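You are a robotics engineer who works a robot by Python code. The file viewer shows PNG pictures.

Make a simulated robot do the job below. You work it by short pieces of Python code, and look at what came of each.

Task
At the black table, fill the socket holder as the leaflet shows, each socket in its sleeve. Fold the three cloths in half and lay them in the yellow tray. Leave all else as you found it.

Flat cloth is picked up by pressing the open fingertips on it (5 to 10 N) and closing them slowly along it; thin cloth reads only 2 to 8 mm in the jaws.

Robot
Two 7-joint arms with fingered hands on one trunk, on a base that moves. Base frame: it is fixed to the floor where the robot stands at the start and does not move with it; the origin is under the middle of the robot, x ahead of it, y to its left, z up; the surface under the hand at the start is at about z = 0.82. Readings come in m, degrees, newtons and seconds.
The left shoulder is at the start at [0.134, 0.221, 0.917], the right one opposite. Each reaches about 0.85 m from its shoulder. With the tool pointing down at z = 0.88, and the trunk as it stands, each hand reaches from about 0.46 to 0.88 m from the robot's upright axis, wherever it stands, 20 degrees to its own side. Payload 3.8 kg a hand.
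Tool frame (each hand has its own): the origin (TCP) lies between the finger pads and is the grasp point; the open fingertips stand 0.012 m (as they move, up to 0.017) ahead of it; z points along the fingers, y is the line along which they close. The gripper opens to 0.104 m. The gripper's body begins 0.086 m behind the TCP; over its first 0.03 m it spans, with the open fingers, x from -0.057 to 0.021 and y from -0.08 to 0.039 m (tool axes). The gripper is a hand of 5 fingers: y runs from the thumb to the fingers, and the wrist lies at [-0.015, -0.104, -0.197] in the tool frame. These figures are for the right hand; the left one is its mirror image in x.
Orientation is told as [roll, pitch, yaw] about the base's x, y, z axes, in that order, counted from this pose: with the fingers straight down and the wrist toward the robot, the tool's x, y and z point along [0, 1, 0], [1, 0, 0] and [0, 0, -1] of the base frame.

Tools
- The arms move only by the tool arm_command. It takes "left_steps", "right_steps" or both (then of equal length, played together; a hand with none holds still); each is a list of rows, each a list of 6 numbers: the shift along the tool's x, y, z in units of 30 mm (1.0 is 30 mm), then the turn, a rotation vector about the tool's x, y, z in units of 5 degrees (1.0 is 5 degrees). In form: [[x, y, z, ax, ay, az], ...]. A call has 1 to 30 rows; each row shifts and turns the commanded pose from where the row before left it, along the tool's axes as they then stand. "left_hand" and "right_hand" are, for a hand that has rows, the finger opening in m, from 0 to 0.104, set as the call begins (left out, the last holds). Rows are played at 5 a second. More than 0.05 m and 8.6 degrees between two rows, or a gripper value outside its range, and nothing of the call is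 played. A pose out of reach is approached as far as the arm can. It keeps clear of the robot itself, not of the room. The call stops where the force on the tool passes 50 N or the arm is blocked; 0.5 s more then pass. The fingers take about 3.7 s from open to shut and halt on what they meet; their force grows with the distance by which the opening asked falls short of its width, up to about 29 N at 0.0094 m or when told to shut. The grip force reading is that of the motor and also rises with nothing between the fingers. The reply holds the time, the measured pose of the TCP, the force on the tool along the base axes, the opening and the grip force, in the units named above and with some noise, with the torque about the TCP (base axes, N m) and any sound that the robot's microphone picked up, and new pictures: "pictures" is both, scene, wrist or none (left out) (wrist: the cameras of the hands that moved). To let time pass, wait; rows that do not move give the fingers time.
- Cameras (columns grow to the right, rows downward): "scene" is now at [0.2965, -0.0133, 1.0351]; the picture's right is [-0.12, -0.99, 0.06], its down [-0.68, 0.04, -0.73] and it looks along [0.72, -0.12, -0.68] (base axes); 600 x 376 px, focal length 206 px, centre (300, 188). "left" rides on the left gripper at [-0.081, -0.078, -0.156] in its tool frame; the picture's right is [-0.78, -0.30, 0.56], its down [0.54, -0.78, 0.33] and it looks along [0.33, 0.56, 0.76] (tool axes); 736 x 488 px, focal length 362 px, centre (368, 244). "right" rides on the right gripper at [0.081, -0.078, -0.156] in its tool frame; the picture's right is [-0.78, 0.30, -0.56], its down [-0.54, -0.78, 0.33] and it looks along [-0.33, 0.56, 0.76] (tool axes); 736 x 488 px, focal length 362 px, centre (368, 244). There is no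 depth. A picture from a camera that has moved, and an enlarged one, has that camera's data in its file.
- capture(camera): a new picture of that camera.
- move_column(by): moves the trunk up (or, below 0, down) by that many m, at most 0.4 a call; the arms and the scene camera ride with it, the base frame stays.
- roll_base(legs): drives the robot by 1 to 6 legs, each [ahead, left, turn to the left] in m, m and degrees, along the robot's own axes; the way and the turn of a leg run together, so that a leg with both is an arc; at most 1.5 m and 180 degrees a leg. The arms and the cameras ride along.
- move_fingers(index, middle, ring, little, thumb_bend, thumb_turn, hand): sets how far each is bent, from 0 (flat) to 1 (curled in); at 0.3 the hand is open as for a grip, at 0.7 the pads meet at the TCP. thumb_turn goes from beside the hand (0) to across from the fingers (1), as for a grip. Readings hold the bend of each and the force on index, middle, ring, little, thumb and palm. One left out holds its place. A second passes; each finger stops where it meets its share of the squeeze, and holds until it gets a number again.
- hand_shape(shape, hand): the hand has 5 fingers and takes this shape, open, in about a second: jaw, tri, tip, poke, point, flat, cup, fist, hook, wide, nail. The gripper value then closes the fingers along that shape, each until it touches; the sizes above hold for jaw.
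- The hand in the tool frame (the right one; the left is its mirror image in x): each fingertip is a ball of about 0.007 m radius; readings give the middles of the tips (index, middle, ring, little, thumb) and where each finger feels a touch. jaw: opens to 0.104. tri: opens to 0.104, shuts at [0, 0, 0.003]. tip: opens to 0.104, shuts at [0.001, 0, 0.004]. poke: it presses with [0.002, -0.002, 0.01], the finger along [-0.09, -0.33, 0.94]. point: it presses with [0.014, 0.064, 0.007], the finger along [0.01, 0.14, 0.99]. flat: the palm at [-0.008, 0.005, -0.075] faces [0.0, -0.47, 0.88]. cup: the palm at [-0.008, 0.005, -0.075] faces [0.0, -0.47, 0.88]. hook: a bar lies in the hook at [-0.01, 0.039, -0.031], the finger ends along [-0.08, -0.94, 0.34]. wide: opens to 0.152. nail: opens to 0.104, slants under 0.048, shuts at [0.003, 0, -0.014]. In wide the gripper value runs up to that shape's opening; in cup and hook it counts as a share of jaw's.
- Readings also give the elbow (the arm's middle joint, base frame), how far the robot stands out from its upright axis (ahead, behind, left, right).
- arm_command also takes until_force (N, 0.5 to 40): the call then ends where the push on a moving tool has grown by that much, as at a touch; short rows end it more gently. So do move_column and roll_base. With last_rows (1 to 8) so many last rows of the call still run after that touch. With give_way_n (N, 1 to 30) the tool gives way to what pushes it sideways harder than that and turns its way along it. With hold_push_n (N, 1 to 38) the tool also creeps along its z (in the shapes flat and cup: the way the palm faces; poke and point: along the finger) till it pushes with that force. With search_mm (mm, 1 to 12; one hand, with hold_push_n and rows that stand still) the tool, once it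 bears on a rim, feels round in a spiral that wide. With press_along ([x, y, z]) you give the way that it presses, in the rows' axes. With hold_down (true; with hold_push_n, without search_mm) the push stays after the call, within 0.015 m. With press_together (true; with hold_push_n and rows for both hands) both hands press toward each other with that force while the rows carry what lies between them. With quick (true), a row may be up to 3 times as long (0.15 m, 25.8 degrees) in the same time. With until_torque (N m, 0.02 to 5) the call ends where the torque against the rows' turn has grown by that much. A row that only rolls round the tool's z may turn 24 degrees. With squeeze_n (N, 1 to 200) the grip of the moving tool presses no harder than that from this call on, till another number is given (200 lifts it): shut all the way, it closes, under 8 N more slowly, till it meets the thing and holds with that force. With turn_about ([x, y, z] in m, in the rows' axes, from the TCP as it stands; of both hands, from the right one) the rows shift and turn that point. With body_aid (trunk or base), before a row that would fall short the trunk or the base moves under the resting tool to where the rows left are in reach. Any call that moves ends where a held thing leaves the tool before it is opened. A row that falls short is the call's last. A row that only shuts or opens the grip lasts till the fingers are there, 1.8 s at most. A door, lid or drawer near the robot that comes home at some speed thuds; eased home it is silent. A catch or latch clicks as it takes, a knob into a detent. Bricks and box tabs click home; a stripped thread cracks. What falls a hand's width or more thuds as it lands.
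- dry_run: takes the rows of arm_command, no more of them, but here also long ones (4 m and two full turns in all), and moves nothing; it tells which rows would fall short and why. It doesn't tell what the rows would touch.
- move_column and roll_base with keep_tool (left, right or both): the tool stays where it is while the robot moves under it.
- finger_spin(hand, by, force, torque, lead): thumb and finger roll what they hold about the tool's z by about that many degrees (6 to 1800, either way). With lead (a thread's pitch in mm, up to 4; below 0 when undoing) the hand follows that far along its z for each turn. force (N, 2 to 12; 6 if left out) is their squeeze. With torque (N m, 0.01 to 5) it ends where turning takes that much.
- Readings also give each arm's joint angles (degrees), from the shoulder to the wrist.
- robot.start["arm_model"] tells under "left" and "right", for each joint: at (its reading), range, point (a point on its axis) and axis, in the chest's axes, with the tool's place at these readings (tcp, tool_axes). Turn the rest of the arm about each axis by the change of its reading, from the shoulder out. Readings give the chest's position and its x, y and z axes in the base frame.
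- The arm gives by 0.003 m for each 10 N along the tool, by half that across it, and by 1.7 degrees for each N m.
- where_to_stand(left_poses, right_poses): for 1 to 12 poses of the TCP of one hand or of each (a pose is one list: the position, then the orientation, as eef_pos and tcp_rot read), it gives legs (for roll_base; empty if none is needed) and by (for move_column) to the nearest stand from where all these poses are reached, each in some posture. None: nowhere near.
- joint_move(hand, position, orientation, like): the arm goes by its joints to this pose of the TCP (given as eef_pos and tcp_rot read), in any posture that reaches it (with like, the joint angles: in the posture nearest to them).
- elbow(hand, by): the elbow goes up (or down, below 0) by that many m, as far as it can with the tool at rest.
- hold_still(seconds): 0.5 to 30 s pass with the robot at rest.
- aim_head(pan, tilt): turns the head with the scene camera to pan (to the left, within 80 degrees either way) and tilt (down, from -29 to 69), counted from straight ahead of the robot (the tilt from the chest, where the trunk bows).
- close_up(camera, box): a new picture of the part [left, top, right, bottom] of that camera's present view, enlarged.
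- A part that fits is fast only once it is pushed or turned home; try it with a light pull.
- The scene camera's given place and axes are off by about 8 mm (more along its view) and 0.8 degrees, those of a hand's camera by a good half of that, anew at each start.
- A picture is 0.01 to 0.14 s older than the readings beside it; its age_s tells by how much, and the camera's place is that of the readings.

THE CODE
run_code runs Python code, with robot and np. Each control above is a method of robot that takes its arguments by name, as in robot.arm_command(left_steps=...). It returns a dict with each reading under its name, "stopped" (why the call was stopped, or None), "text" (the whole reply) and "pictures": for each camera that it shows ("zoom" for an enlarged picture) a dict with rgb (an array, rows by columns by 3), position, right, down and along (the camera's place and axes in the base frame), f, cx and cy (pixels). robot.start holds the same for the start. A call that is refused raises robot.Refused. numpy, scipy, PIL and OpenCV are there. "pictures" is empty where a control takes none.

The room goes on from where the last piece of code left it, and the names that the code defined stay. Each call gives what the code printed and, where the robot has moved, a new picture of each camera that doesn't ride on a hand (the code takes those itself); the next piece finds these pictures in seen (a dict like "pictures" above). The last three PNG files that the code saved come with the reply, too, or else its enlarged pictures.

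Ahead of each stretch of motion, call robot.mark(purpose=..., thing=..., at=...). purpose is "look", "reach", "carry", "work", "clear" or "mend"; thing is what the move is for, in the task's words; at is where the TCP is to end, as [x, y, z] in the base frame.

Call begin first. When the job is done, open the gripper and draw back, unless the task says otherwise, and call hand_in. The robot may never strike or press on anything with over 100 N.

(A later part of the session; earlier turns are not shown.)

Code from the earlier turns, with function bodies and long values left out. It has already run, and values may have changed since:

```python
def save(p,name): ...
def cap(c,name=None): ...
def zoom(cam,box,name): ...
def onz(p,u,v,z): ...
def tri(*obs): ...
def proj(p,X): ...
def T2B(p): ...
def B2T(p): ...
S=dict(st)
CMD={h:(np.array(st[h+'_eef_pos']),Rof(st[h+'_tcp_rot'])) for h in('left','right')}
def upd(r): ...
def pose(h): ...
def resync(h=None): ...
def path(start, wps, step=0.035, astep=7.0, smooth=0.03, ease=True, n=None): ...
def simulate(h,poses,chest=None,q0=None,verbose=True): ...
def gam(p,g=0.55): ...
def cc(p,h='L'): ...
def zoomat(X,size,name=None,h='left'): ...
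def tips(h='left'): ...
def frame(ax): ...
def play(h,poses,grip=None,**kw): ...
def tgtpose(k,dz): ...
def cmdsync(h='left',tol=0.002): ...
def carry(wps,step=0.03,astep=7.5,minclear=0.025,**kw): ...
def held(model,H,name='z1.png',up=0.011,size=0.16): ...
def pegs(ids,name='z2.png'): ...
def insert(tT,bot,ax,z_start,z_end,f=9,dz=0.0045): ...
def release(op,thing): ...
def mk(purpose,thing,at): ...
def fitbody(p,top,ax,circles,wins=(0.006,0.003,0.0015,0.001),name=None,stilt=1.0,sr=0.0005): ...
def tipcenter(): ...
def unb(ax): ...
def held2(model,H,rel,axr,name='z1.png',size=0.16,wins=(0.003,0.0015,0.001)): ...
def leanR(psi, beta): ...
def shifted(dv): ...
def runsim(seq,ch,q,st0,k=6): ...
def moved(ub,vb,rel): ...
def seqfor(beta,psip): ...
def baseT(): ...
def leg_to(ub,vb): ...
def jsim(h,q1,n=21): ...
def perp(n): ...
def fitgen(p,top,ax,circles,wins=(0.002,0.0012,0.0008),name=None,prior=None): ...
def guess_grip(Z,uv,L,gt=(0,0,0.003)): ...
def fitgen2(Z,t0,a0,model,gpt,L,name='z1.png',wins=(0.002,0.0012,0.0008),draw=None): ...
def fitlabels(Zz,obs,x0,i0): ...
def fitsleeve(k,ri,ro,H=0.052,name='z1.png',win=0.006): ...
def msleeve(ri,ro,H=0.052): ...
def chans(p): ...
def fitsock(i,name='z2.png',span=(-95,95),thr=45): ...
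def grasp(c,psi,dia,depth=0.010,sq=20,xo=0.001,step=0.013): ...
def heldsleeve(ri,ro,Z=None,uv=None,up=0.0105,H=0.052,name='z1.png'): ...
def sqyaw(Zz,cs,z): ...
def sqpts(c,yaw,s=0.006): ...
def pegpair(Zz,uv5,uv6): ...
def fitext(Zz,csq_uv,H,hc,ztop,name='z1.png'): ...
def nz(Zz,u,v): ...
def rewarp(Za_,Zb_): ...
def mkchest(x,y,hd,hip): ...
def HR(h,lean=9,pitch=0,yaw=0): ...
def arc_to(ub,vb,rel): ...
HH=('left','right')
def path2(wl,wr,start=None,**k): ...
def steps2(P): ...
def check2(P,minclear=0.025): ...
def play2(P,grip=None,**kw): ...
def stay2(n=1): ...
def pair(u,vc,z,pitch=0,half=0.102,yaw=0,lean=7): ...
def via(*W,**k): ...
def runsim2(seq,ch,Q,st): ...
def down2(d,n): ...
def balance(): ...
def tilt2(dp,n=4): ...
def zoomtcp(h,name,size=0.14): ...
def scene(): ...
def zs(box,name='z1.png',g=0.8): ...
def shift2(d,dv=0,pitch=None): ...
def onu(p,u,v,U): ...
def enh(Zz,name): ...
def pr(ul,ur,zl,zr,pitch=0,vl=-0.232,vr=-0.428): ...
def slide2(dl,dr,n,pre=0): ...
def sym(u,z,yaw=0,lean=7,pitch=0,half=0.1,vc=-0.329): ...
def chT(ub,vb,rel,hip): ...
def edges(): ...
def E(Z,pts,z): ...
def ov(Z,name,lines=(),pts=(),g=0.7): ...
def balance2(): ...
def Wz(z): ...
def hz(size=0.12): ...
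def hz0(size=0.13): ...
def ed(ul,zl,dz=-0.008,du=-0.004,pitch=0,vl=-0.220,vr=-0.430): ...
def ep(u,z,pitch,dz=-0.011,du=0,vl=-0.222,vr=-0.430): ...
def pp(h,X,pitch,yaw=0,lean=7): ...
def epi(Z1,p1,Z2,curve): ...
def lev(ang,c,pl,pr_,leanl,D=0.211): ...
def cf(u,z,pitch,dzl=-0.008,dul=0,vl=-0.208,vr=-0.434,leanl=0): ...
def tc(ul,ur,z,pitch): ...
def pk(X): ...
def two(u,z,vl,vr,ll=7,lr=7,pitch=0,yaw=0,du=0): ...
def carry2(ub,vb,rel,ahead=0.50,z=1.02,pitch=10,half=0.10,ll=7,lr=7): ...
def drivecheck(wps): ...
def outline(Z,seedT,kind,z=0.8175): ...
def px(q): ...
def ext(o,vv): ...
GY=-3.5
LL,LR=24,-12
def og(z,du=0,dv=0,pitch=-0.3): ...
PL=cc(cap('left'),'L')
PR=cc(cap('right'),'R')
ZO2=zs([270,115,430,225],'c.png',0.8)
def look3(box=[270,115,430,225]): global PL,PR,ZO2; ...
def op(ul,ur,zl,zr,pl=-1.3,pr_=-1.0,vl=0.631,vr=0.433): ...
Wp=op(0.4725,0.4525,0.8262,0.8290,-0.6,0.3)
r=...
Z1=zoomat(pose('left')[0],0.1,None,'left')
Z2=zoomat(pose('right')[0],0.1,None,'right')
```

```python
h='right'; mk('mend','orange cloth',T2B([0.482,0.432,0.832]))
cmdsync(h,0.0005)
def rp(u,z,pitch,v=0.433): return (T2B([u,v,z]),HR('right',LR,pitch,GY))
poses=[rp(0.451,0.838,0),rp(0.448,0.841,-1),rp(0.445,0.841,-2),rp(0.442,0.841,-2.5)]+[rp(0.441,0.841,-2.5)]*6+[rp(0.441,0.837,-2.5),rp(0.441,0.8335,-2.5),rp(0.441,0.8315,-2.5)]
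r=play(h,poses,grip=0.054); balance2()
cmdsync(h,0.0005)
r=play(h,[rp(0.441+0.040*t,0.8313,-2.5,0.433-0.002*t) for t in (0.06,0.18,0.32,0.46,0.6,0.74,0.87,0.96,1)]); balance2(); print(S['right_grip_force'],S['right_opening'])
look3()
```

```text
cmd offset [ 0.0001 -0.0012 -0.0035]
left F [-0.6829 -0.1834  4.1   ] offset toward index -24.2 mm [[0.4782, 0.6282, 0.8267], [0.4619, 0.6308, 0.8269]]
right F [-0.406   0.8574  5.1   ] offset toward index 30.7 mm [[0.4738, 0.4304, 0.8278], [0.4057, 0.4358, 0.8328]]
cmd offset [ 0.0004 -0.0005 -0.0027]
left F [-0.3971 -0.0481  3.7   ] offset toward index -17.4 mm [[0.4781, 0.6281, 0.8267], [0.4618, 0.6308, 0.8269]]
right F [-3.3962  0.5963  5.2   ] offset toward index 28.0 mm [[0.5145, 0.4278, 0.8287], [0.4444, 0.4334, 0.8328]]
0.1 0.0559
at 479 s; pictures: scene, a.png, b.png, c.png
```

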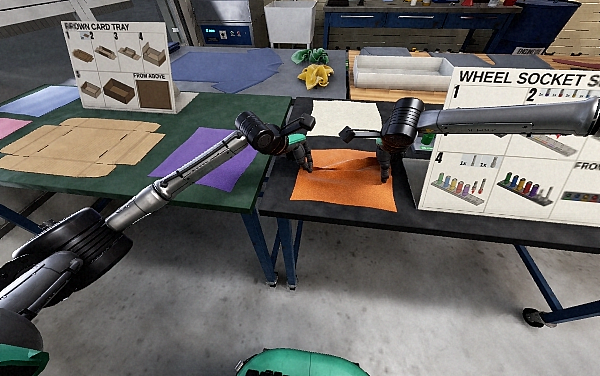

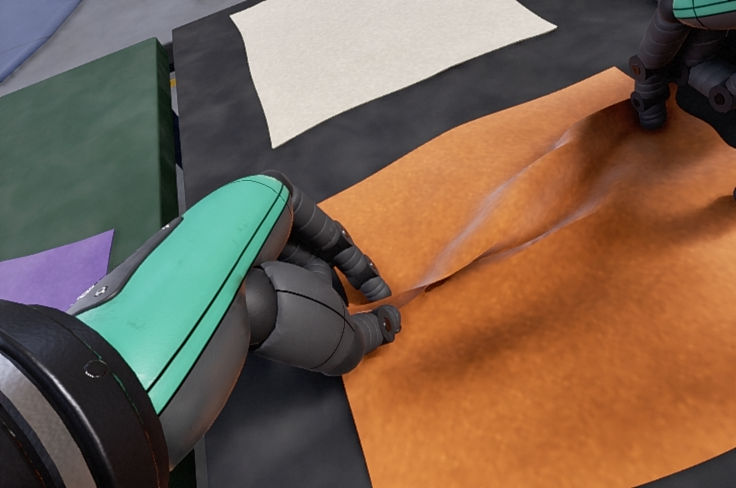

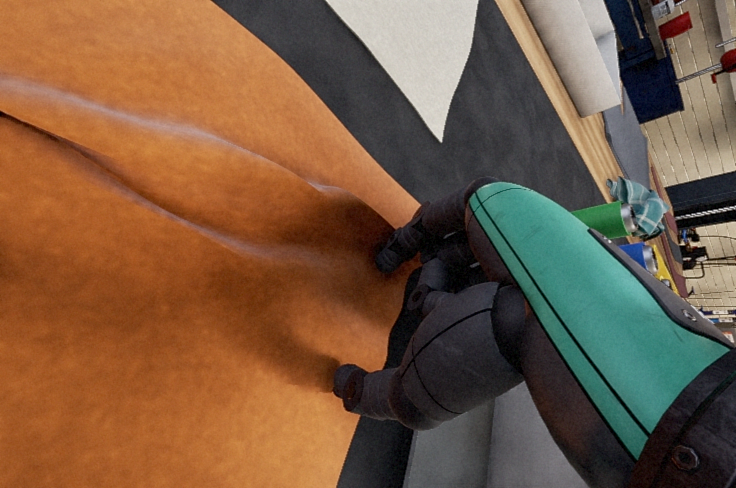

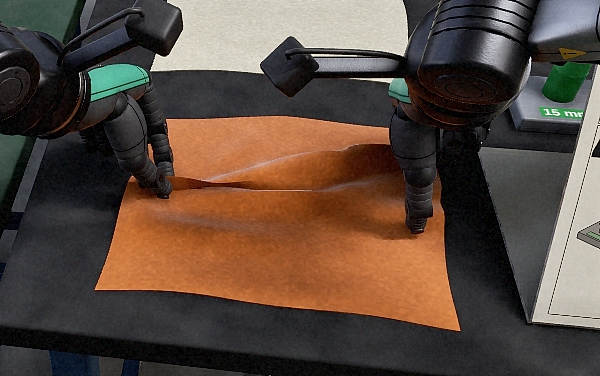

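```python
mk('work','orange cloth',T2B([0.481,0.431,0.832]))
cmdsync(h,0.0005)
Wr=rp(0.481,0.8290,-1.3,0.431)
r=play(h,[Wr]*14,grip=0.0,squeeze_n=7.5); print(r['stopped'],S['t']); balance2(); print(S['right_grip_force'],S['right_opening'])
look3()
```

```text
cmd offset [ 0.0017 -0.0007 -0.0031]
None 482.7
left F [-0.7822 -0.1954  4.3   ] offset toward index -18.5 mm [[0.4782, 0.6282, 0.8266], [0.4619, 0.6308, 0.8268]]
right F [0.1745 0.2226 5.9   ] offset toward index 27.3 mm [[0.5156, 0.4286, 0.8283], [0.4731, 0.4313, 0.8309]]
0.1 0.0254
at 483 s; pictures: scene, a.png, b.png, c.png
```

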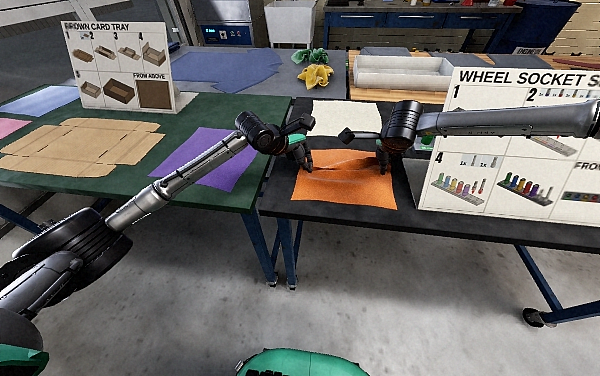

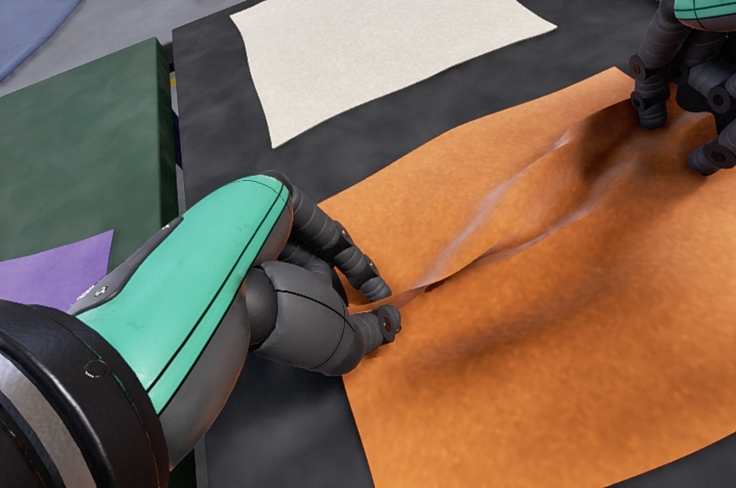

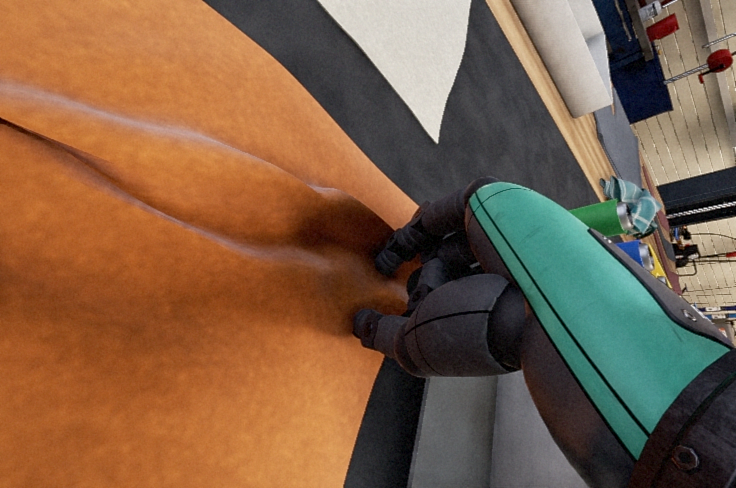

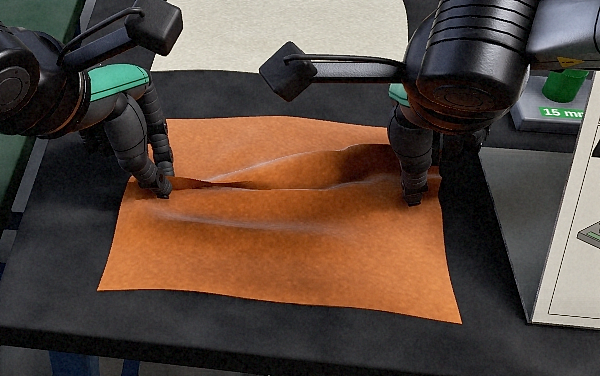

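```python
cmdsync(h,0.0005)
Wr=rp(0.481,0.8270,0.5,0.431)
r=play(h,[Wr]*12,grip=0.0,squeeze_n=7.5); print(r['stopped'],S['t']); balance2(); print(S['right_grip_force'],S['right_opening'],S['right_finger forces'])
look3()
```

```text
cmd offset [ 0.0014 -0.001  -0.0042]
None 485.3
left F [-1.3266  0.1416  4.3   ] offset toward index -24.1 mm [[0.4783, 0.6282, 0.8266], [0.462, 0.6308, 0.8268]]
right F [3.8958 0.27   6.3   ] offset toward index 33.7 mm [[0.5085, 0.4297, 0.8294], [0.4884, 0.4325, 0.8321]]
7.2 0.0181 [6.2, 0.0, 0.0, 0.0, 0.0, 0.0]
at 485 s; pictures: scene, a.png, b.png, c.png
```

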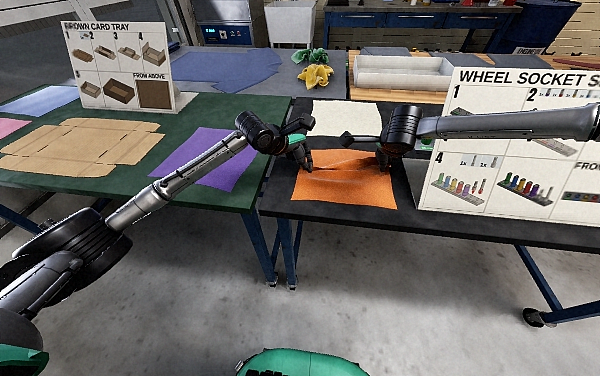

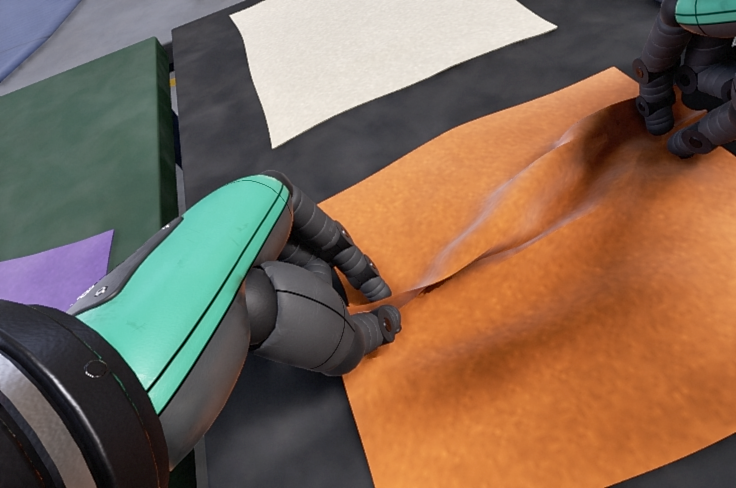

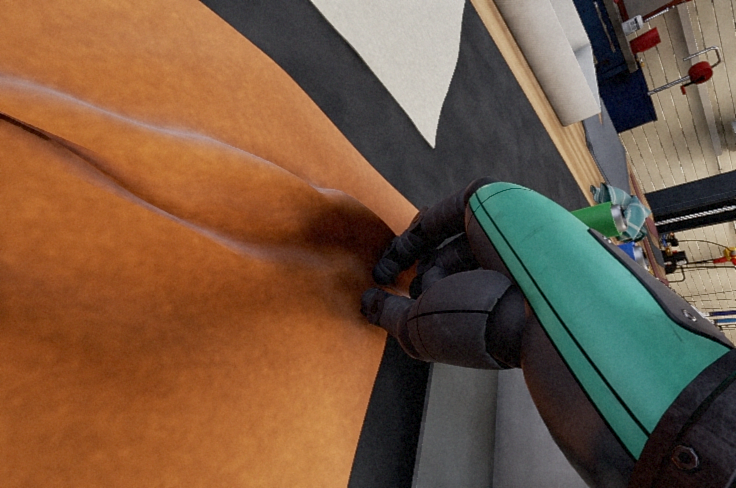

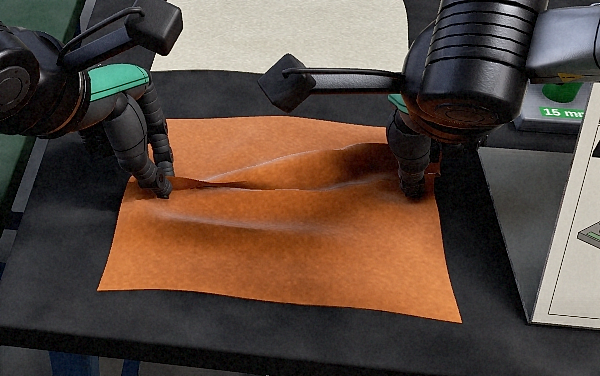

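```python
mk('mend','orange cloth',T2B([0.458,0.432,0.832]))
cmdsync(h,0.0005)
poses=[rp(0.482,0.838,0,0.431),rp(0.485,0.843,-1,0.431),rp(0.489,0.845,-2.5,0.431),rp(0.493,0.845,-3.5,0.431)]+[rp(0.495,0.845,-3.5,0.431)]*4+[rp(0.495,0.839,-3.5,0.431),rp(0.495,0.835,-3.5,0.431),rp(0.495,0.8320,-3.5,0.431)]
r=play(h,poses,grip=0.034); balance2(); print(r['stopped'],S['right_grip_force'],S['right_opening'])
if not r['stopped']:
    cmdsync(h,0.0005)
    r=play(h,[rp(0.495-0.036*t,0.8322,-3.5,0.431+0.002*t) for t in (0.06,0.18,0.32,0.46,0.6,0.74,0.87,0.96,1,1)]); balance2(); print(S['right_grip_force'],S['right_opening'])
look3()
```

```text
cmd offset [-0.0014 -0.0003 -0.0049]
left F [-1.08   -0.2314  3.9   ] offset toward index -25.0 mm [[0.4784, 0.6281, 0.8267], [0.4621, 0.6307, 0.8269]]
right F [0.337  0.5444 3.2   ] offset toward index 14.2 mm [[0.5188, 0.4287, 0.829], [0.4699, 0.4322, 0.8332]]
None 0.1 0.0343
cmd offset [ 0.0001 -0.0007 -0.0022]
left F [-1.4139  0.0304  4.7   ] offset toward index -19.0 mm [[0.4784, 0.6281, 0.8266], [0.4621, 0.6307, 0.8268]]
right F [1.7389 0.6133 2.6   ] offset toward index 12.0 mm [[0.4783, 0.4312, 0.8289], [0.441, 0.4335, 0.8321]]
0.4 0.0238
at 490 s; pictures: scene, a.png, b.png, c.png
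```

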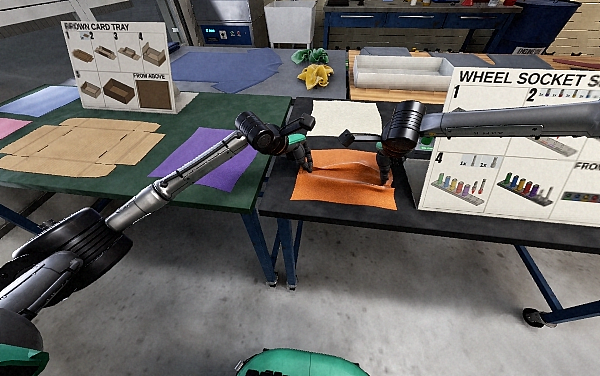

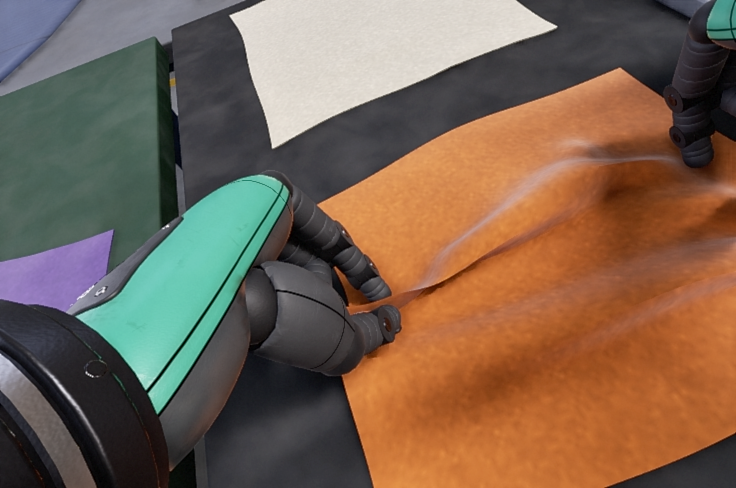

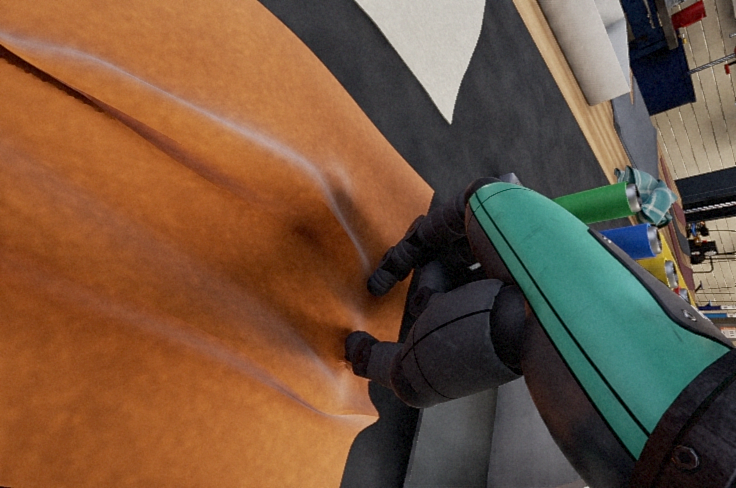

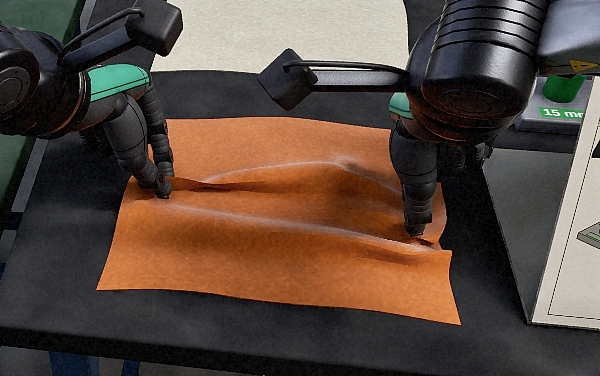

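```python
x,e=tri((ZO2,451,251),(PR,377,417)); print('apex',B2T(x),e)
print('near',E(ZO2,[(420,316),(460,325)],0.8175),'far',E(PR,[(433,193),(400,163)],0.8175),E(PL,[(620,69),(590,79)],0.8175))
u0,v0=proj(scene(),T2B([0.43,0.43,0.825])); Z=zs([int(u0-35),int(v0-22),int(u0+35),int(v0+22)],'c.png',0.6); enh(Z,'c.png')
Z2=zoomat(T2B([0.43,0.43,0.825]),0.14,None,'right'); ov(Z2,'b.png',[([[uu,0.40,0.8175],[uu,0.47,0.8175]],'cyan') for uu in (0.40,0.42,0.44,0.46,0.48)],[],0.7)
```

```text
apex [0.4177 0.4132 0.8335] [0.0017, 0.0017]
near [[0.365, 0.4392], [0.3604, 0.4126]] far [[0.5755, 0.399], [0.5724, 0.4365]] [[0.5696, 0.4036], [0.5722, 0.4257]]
at 490 s; pictures: c.png, b.png
```

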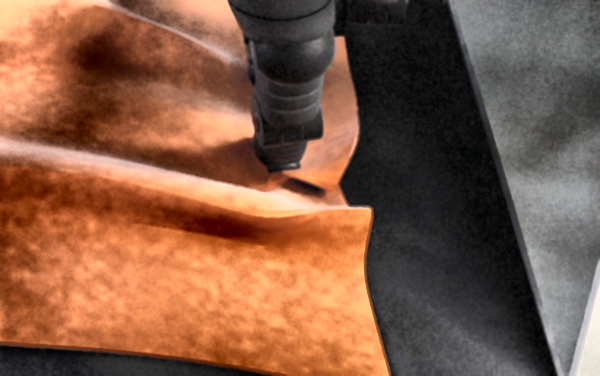

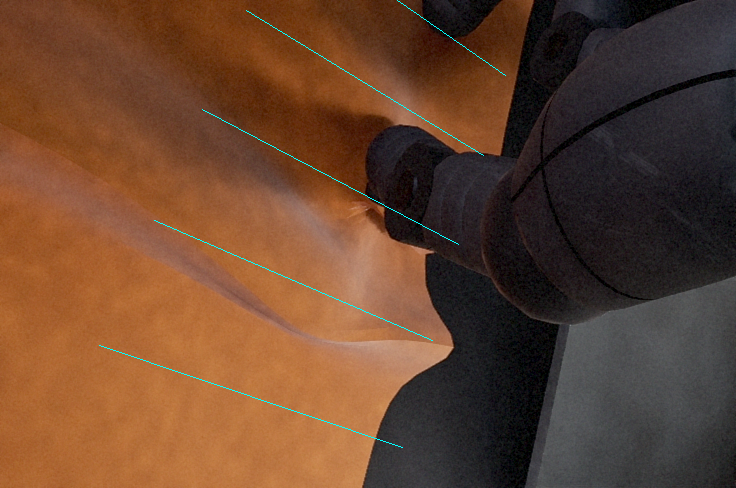

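```python
def ix(h,X,pitch,op_,lean):
    Rm=HR(h,lean,pitch,GY); return (T2B(X)-Rm@np.array([0,op_/2+0.0075,0.0045]),Rm)
cmdsync(h,0.0005)
OPN=0.08
poses=[rp(0.459,0.840,-3.5,0.433)]+path(rp(0.459,0.840,-3.5,0.433),[ix(h,[0.49,0.431,0.845],-8,OPN,LR),ix(h,[0.480,0.431,0.838],-8,OPN,LR)],n=11)+[ix(h,[0.480,0.431,z],-8,OPN,LR) for z in (0.833,0.829,0.8268)]
simulate(h,poses)
r=play(h,poses,grip=OPN); balance2(); print(r['stopped'],S['right_grip_force'],S['right_opening'])
if not r['stopped']:
    cmdsync(h,0.0005)
    r=play(h,[ix(h,[0.480+0.047*t,0.431-0.002*t,0.8268],-8,OPN,LR) for t in (0.06,0.18,0.32,0.46,0.6,0.74,0.87,0.96,1)]); balance2(); print(S['right_grip_force'],S['right_opening'])
look3()
```

```text
cmd offset [-0.0003  0.0001 -0.0017]
sim n 15 maxerr 0.0mm 0.0deg min clear 28 at row 2 sphere 6 qend [ 121.   34. -121.  101. -110.   67. -108.]
left F [-1.0048 -0.0209  4.5   ] offset toward index -19.5 mm [[0.4785, 0.6281, 0.8266], [0.4622, 0.6308, 0.8268]]
right F [ 0.012  -0.0993  1.9   ] offset toward index 35.3 mm [[0.4802, 0.4314, 0.8275], [0.3851, 0.4371, 0.8426]]
None 0.0 0.0786
cmd offset [ 0.0003 -0.0005 -0.0009]
left F [-0.5204  0.1385  4.2   ] offset toward index -19.4 mm [[0.4784, 0.628, 0.8266], [0.4621, 0.6306, 0.8268]]
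right F [-2.0487 -0.5501  2.8   ] offset toward index 33.8 mm [[0.5258, 0.4297, 0.8272], [0.4308, 0.4354, 0.8423]]
0.0 0.0783
at 496 s; pictures: scene, a.png, b.png, c.png
```

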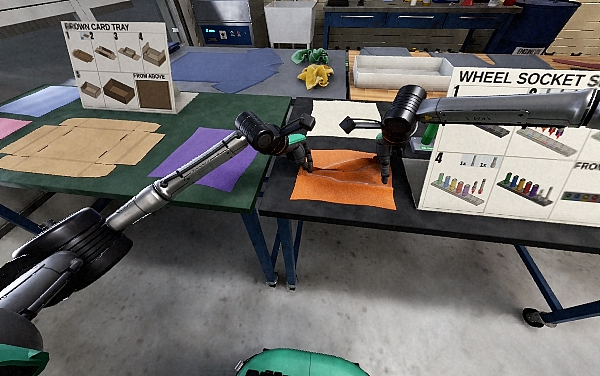

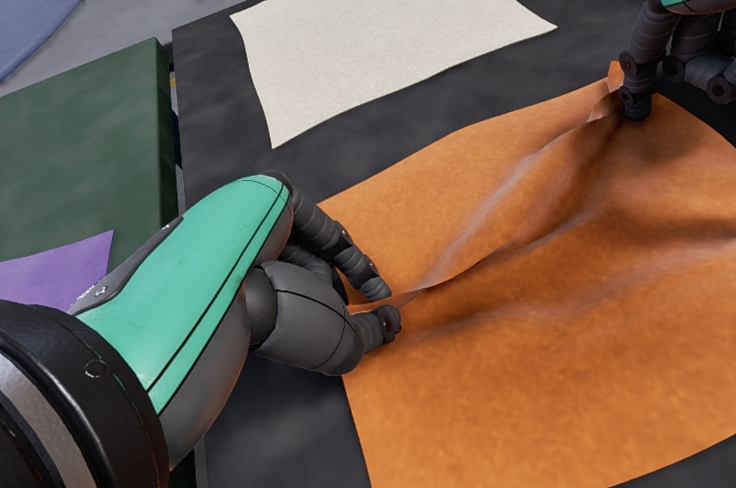

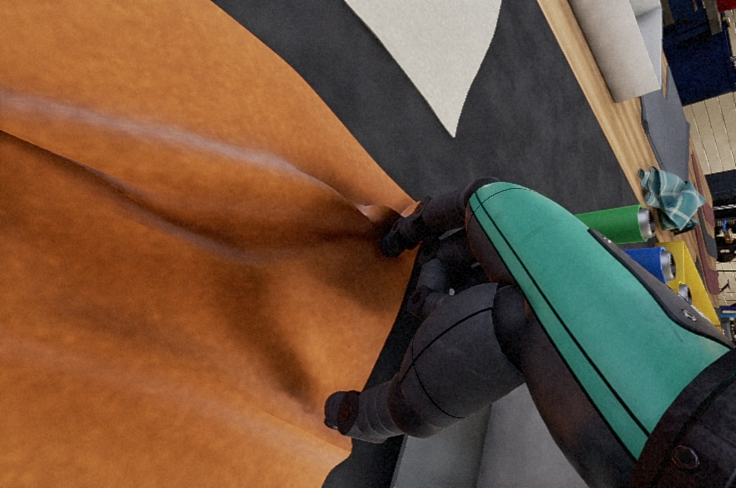

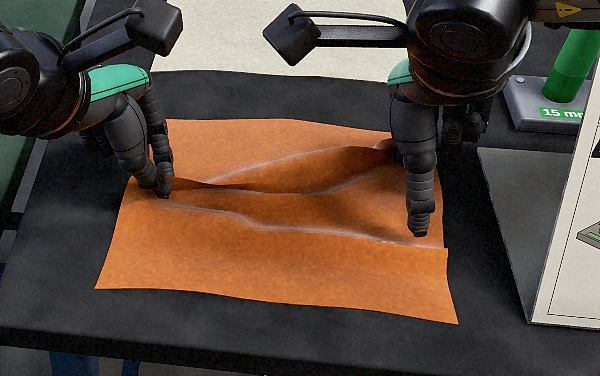

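```python
mk('work','orange cloth',T2B([0.472,0.64,0.895]))
for h in HH: cmdsync(h,0.0005)
W1={'left':(T2B([0.4716,0.632,0.845]),HR('left',LL,0,GY)),'right':(T2B([0.483,0.434,0.865]),HR('right',LR,-5,GY))}
W2={'left':(T2B([0.472,0.640,0.895]),HR('left',18,0,GY)),'right':(T2B([0.47,0.445,0.885]),HR('right',-8,0,GY))}
P=via(W1,W2,step=0.012,smooth=0.006)
P={h:[CMD[h]]*2+P[h] for h in HH}
if check2(P,0.02):
    a=steps2(P); r=upd(robot.arm_command(**a,left_hand=0.0,right_hand=0.06,squeeze_n=12)); resync(); print(r['stopped'],S['left_opening'],S['left_grip_force'])
look3([270,105,430,215])
```

```text
cmd offset [ 0.0007 -0.0005 -0.0022]
cmd offset [ 0.0014 -0.0002 -0.0012]
sim n 9 maxerr 0.0mm 0.0deg min clear 240 at row 0 sphere 11 qend [ 70.  35. -52.  99.  49. -73.  52.]
sim n 9 maxerr 0.0mm 0.0deg min clear 30 at row 5 sphere 6 qend [ 124.   34. -119.   99. -114.   65. -106.]
['every row is in reach']
None 0.0041 5.3
at 499 s; pictures: scene, a.png, b.png, c.png
```

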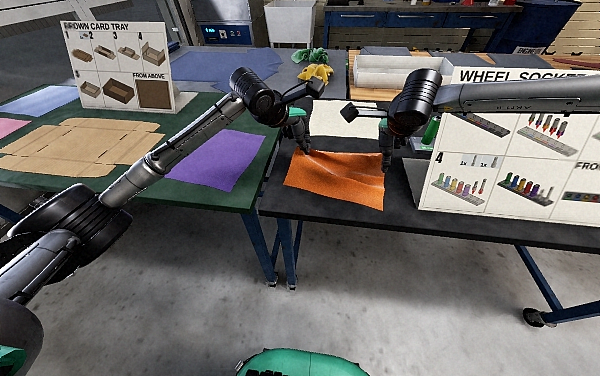

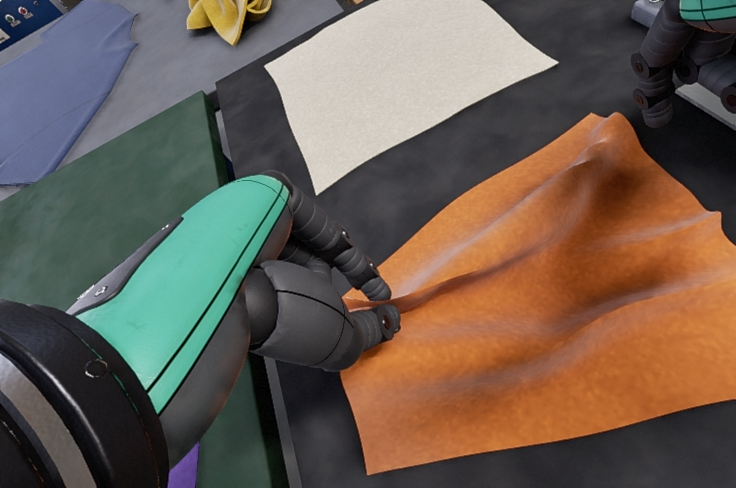

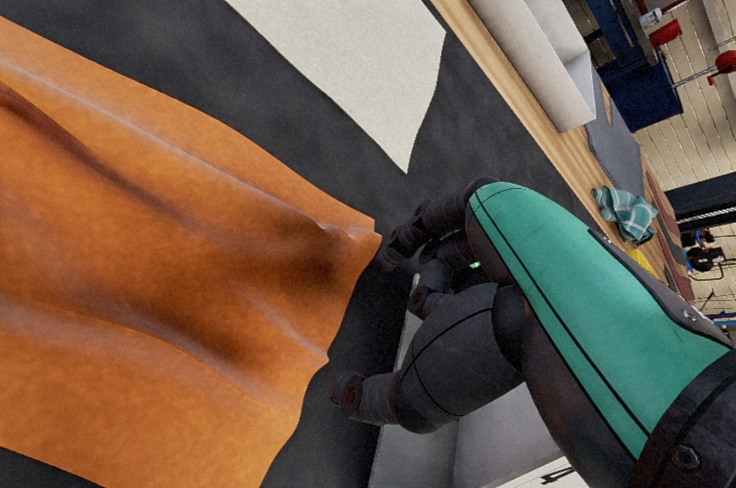

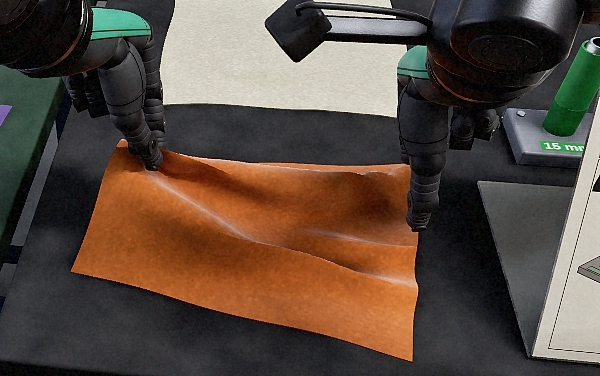

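```python
Zr=cc(zoom('right',[200,200,440,488],'b.png'),'R'); save(gam(Zr,0.7),'b.png'); print(np.asarray(Zr['rgb']).shape)
Zl=cc(zoom('left',[520,90,736,310],'a.png'),'L'); save(gam(Zl,0.7),'a.png'); print(np.asarray(Zl['rgb']).shape)
u0,v0=proj(scene(),T2B([0.45,0.45,0.825])); Zs_=zs([int(u0-45),int(v0-32),int(u0+45),int(v0+36)],'c.png',0.6); print(np.asarray(Zs_['rgb']).shape)
```

```text
(488, 736, 3)
(488, 736, 3)
(376, 600, 3)
at 499 s; pictures: b.png, a.png, c.png
```

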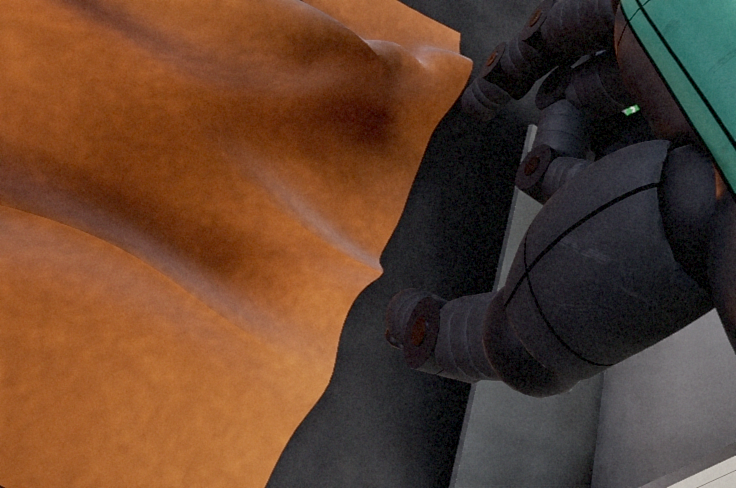

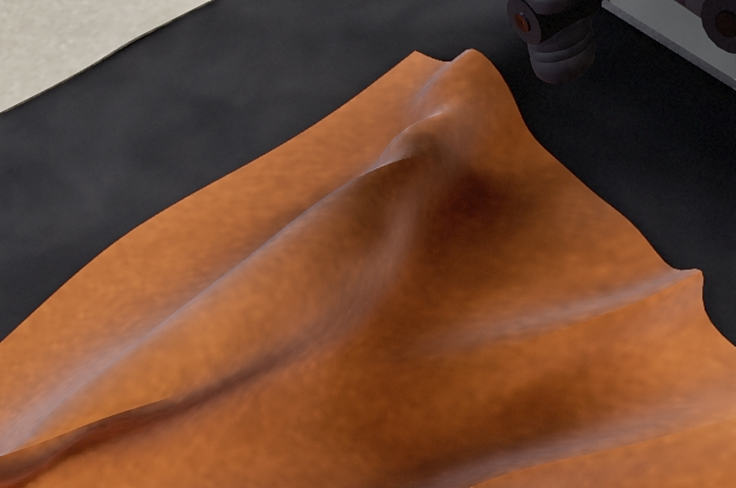

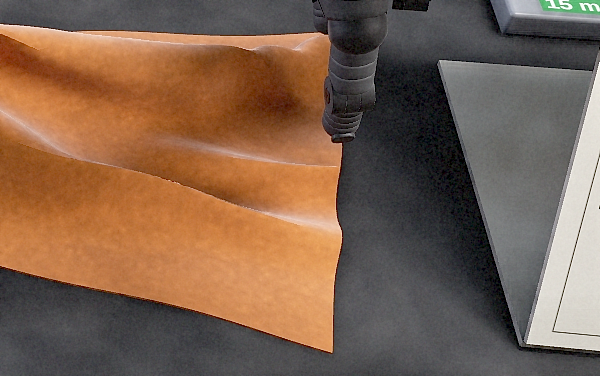

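```python
pts={}
pts['nearC']=B2T(onz(Zs_,333,352,0.8175))
pts['r3']=B2T(tri((Zs_,342,234),(Zr,331,378))[0])
pts['r5']=B2T(tri((Zs_,341,167),(Zr,383,270),(Zl,702,271))[0])
pts['foot']=B2T(onz(Zl,535,135,0.818)); pts['footR']=B2T(onz(Zr,432,135,0.818))
pts['r9']=B2T(tri((Zr,472,61),(Zl,472,49))[0])
pts['farC']=B2T(tri((Zr,460,33),(Zl,415,51))[0]); pts['farC2']=B2T(onz(Zl,415,51,0.8175))
pts['f5a']=B2T(onz(Zl,735,345,0.818)); pts['f5b']=B2T(onz(Zl,655,255,0.818))
for k in pts: print(k,np.round(pts[k],4))
```

```text
nearC [0.3547 0.4456 0.8175]
r3 [0.4192 0.4333 0.8254]
r5 [0.4545 0.4325 0.8336]
foot [0.5205 0.4203 0.818 ]
footR [0.5232 0.4167 0.818 ]
r9 [0.5496 0.4256 0.8408]
farC [0.5744 0.4232 0.8211]
farC2 [0.5749 0.4225 0.8175]
f5a [0.4347 0.4333 0.818 ]
f5b [0.4667 0.4273 0.818 ]
at 499 s; pictures: none, as the robot has not moved
```

```python
h='right'; mk('work','orange cloth',T2B([0.46,0.452,0.832]))
cmdsync(h,0.001)
poses=path(CMD[h],[rp(0.476,0.852,0.3,0.452),rp(0.476,0.836,0.3,0.452)],step=0.012,smooth=0.005)+[rp(0.476,0.8325,0.3,0.452),rp(0.476,0.8295,0.3,0.452),rp(0.476,0.8295,0.3,0.452)]
r=play(h,poses,grip=0.076); balance2(); print(r['stopped'],S['right_grip_force'],S['right_opening'],S['right_finger forces'],S['left_opening'],S['left_grip_force'])
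look3([270,105,430,215])
```

```text
left F [-0.2858 -0.1353 -0.3   ] offset toward index 350.9 mm [[0.4797, 0.6374, 0.8916], [0.4637, 0.6395, 0.8913]]
right F [0.4844 0.1593 4.2   ] offset toward index -29.8 mm [[0.5213, 0.4481, 0.8285], [0.4308, 0.4537, 0.8285]]
None 0.1 0.0729 [0.0, 0.1, 0.0, 0.0, 0.0, 0.1] 0.0041 5.1
at 501 s; pictures: scene, a.png, b.png, c.png
```

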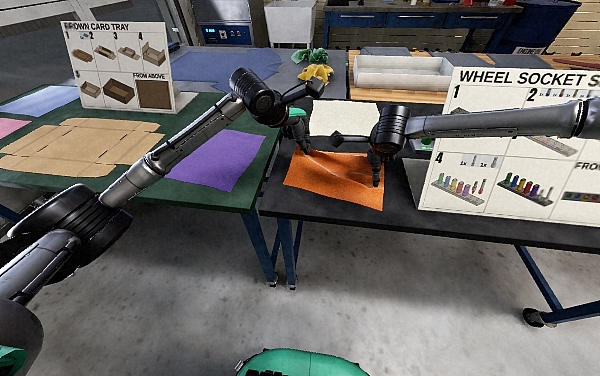

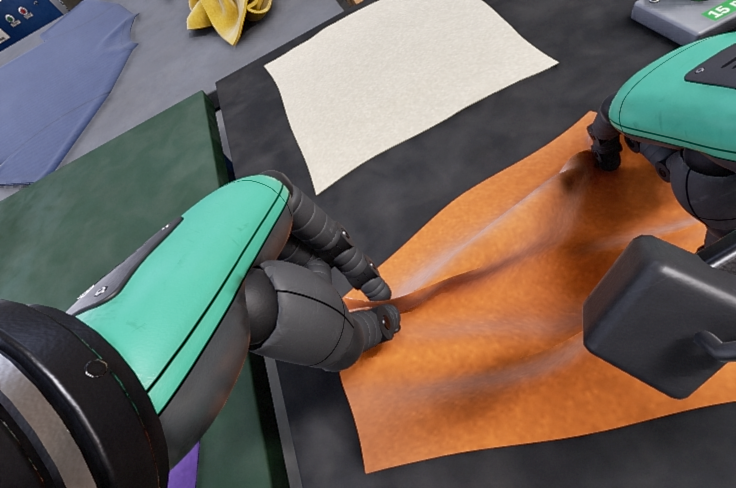

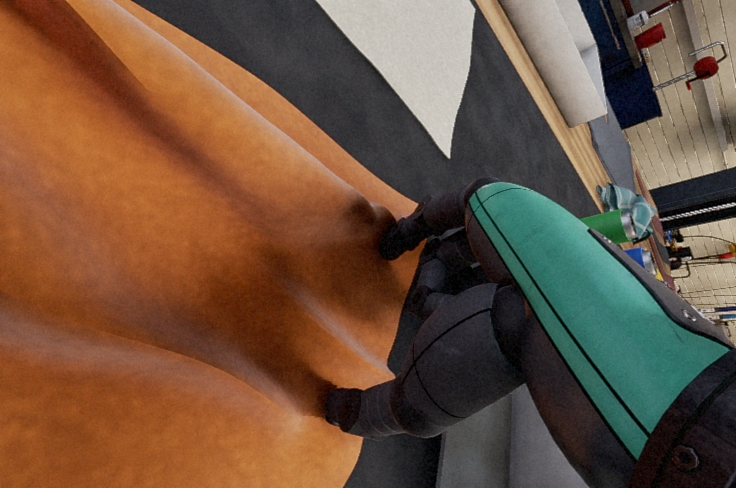

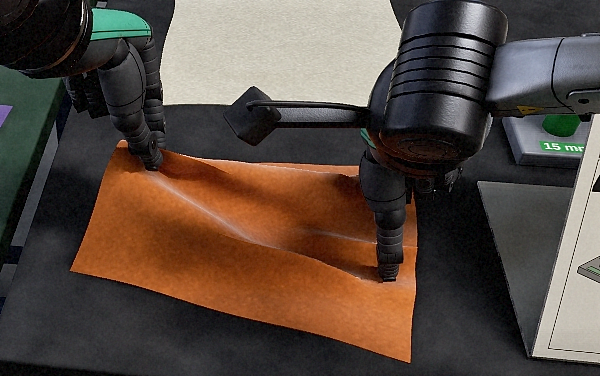

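```python
cmdsync(h,0.0005)
n=18
poses=[rp(0.476-0.018*min(1,k/12),0.8290-0.0012*min(1,k/6),-0.7-1.8*min(1,k/10),0.452) for k in range(n)]
r=play(h,poses,grip=0.0,squeeze_n=12); balance2(); print(r['stopped'],S['right_grip_force'],S['right_opening'],S['right_finger forces'])
look3([270,105,430,215])
```

```text
cmd offset [-0.0005  0.0002 -0.002 ]
left F [ 0.012  -0.0993  0.    ] offset toward index 18.7 mm [[0.4797, 0.6374, 0.8922], [0.4637, 0.6395, 0.8919]]
right F [ 4.3137 -0.6867  7.4   ] offset toward index 21.0 mm [[0.4794, 0.4498, 0.8297], [0.4598, 0.4531, 0.8332]]
None 11.4 0.0243 [3.4, 0.0, 0.1, 0.0, 0.0, 0.0]
at 505 s; pictures: scene, a.png, b.png, c.png
```

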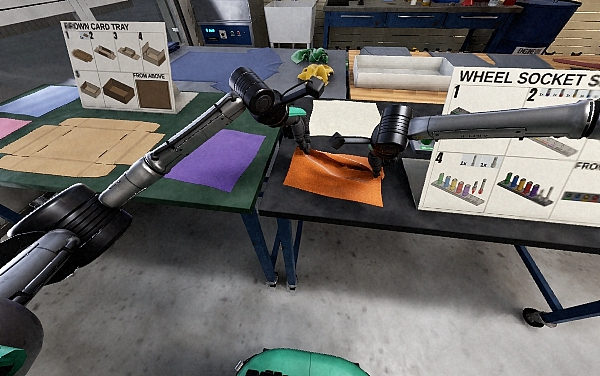

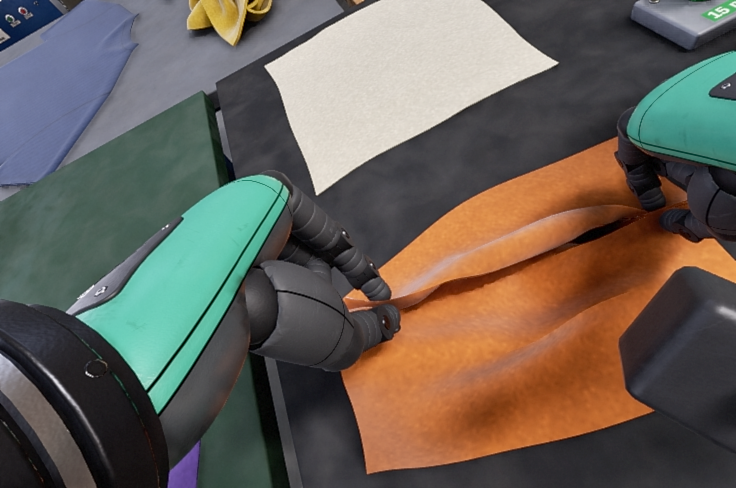

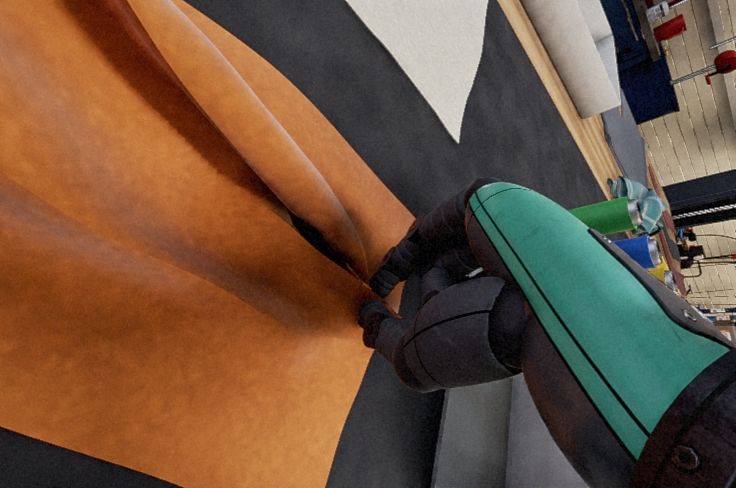

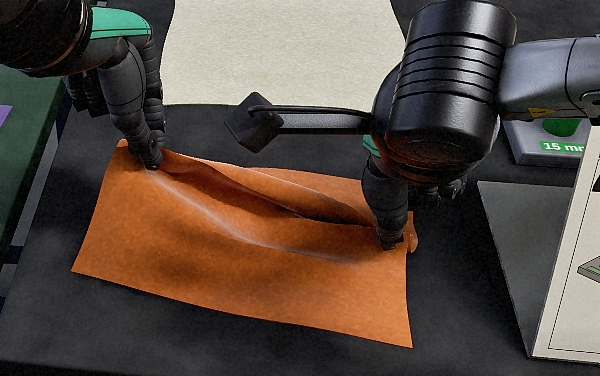

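```python
print('near',E(ZO2,[(380,339),(412,348)],0.8175),'far',E(PR,[(415,217),(380,178)],0.8175),E(PL,[(615,138)],0.8175))
cmdsync(h,0.0005)
r=play(h,[rp(0.458,0.8325,-2.5,0.452),rp(0.459,0.8345,-2.0,0.452)]+[rp(0.460,0.8355,-1.5,0.452)]*6,grip=0.0,squeeze_n=12); balance2(); print(r['stopped'],S['right_grip_force'],S['right_opening'],S['right_finger forces'])
Z2=zoomat(pose('right')[0],0.12,None,'right'); enh(Z2,'b.png')
```

```text
near [[0.3716, 0.4663], [0.3662, 0.4446]] far [[0.5492, 0.4272], [0.5528, 0.4655]] [[0.5428, 0.4264]]
cmd offset [-0.002   0.0003 -0.004 ]
left F [-0.0873 -0.1113 -0.1   ] offset toward index 117.0 mm [[0.4798, 0.6375, 0.8922], [0.4638, 0.6396, 0.8919]]
right F [0.  0.  0.9] offset toward index -53.7 mm [[0.4745, 0.4526, 0.8322], [0.4585, 0.4536, 0.8347]]
None 5.2 0.0124 [0.0, 0.1, 0.1, 0.1, 0.0, 0.0]
at 507 s; pictures: scene, b.png
```

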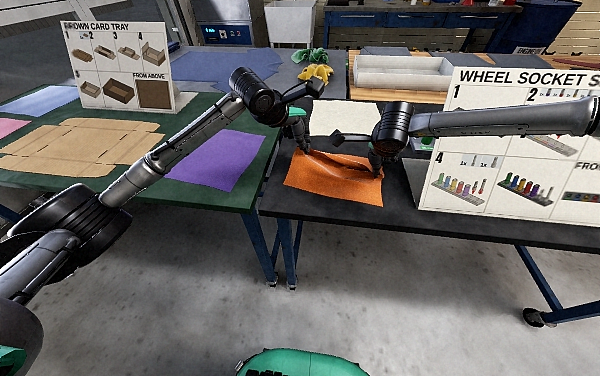

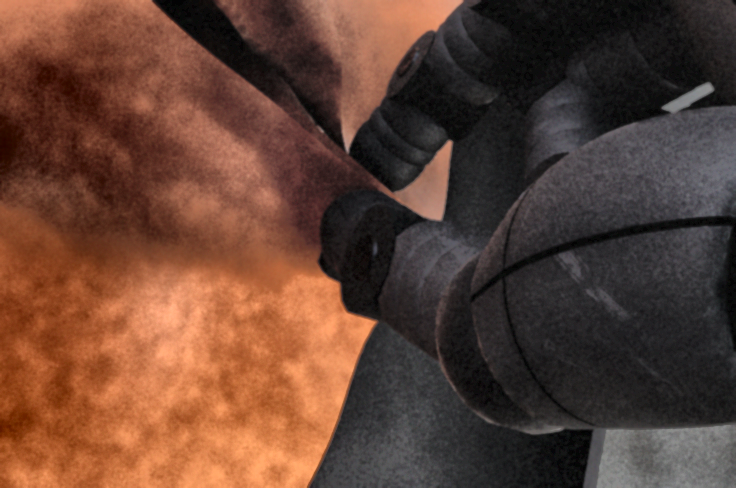

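```python
mk('carry','orange cloth',T2B([0.43,0.56,0.99]))
for h in HH: cmdsync(h,0.001)
P=via(two(0.465,0.91,0.647,0.451,16,-5,0,-1),two(0.44,0.985,0.660,0.462,12,0,4,0),step=0.014,smooth=0.01)
if check2(P,0.02): r=play2(P)
PL=cc(cap('left'),'L'); PR=cc(cap('right'),'R'); save(gam(PL,0.8),'a.png'); save(gam(PR,0.8),'b.png'); ZO2=zs([250,85,440,205],'c.png',0.8)
```

```text
sim n 13 maxerr 0.0mm 0.0deg min clear 241 at row 0 sphere 11 qend [ 77.  37. -49. 110.  49. -88.  58.]
sim n 13 maxerr 0.0mm 0.0deg min clear 37 at row 5 sphere 6 qend [ 133.   43. -112.  110. -108.   66. -108.]
['every row is in reach']
left T [0.4396 0.6604 0.9849] miss [-0.3  0.4 -0.1] F [0.2, -0.4, 0.0] open 0.0041 grip 5.1 ff [0.1, 0.0, 0.1, 0.0, 0.0, 0.1] q [78, 38, -49, 110, 49, -88, 58]
right T [0.4399 0.4625 0.9853] miss [-0.   0.5  0.3] F [0.0, 0.0, -0.4] open 0.0132 grip 5.2 ff [0.0, 0.1, 0.0, 0.0, 0.0, 0.1] q [133, 43, -112, 110, -108, 67, -108]
at 510 s; pictures: scene, a.png, b.png, c.png
```

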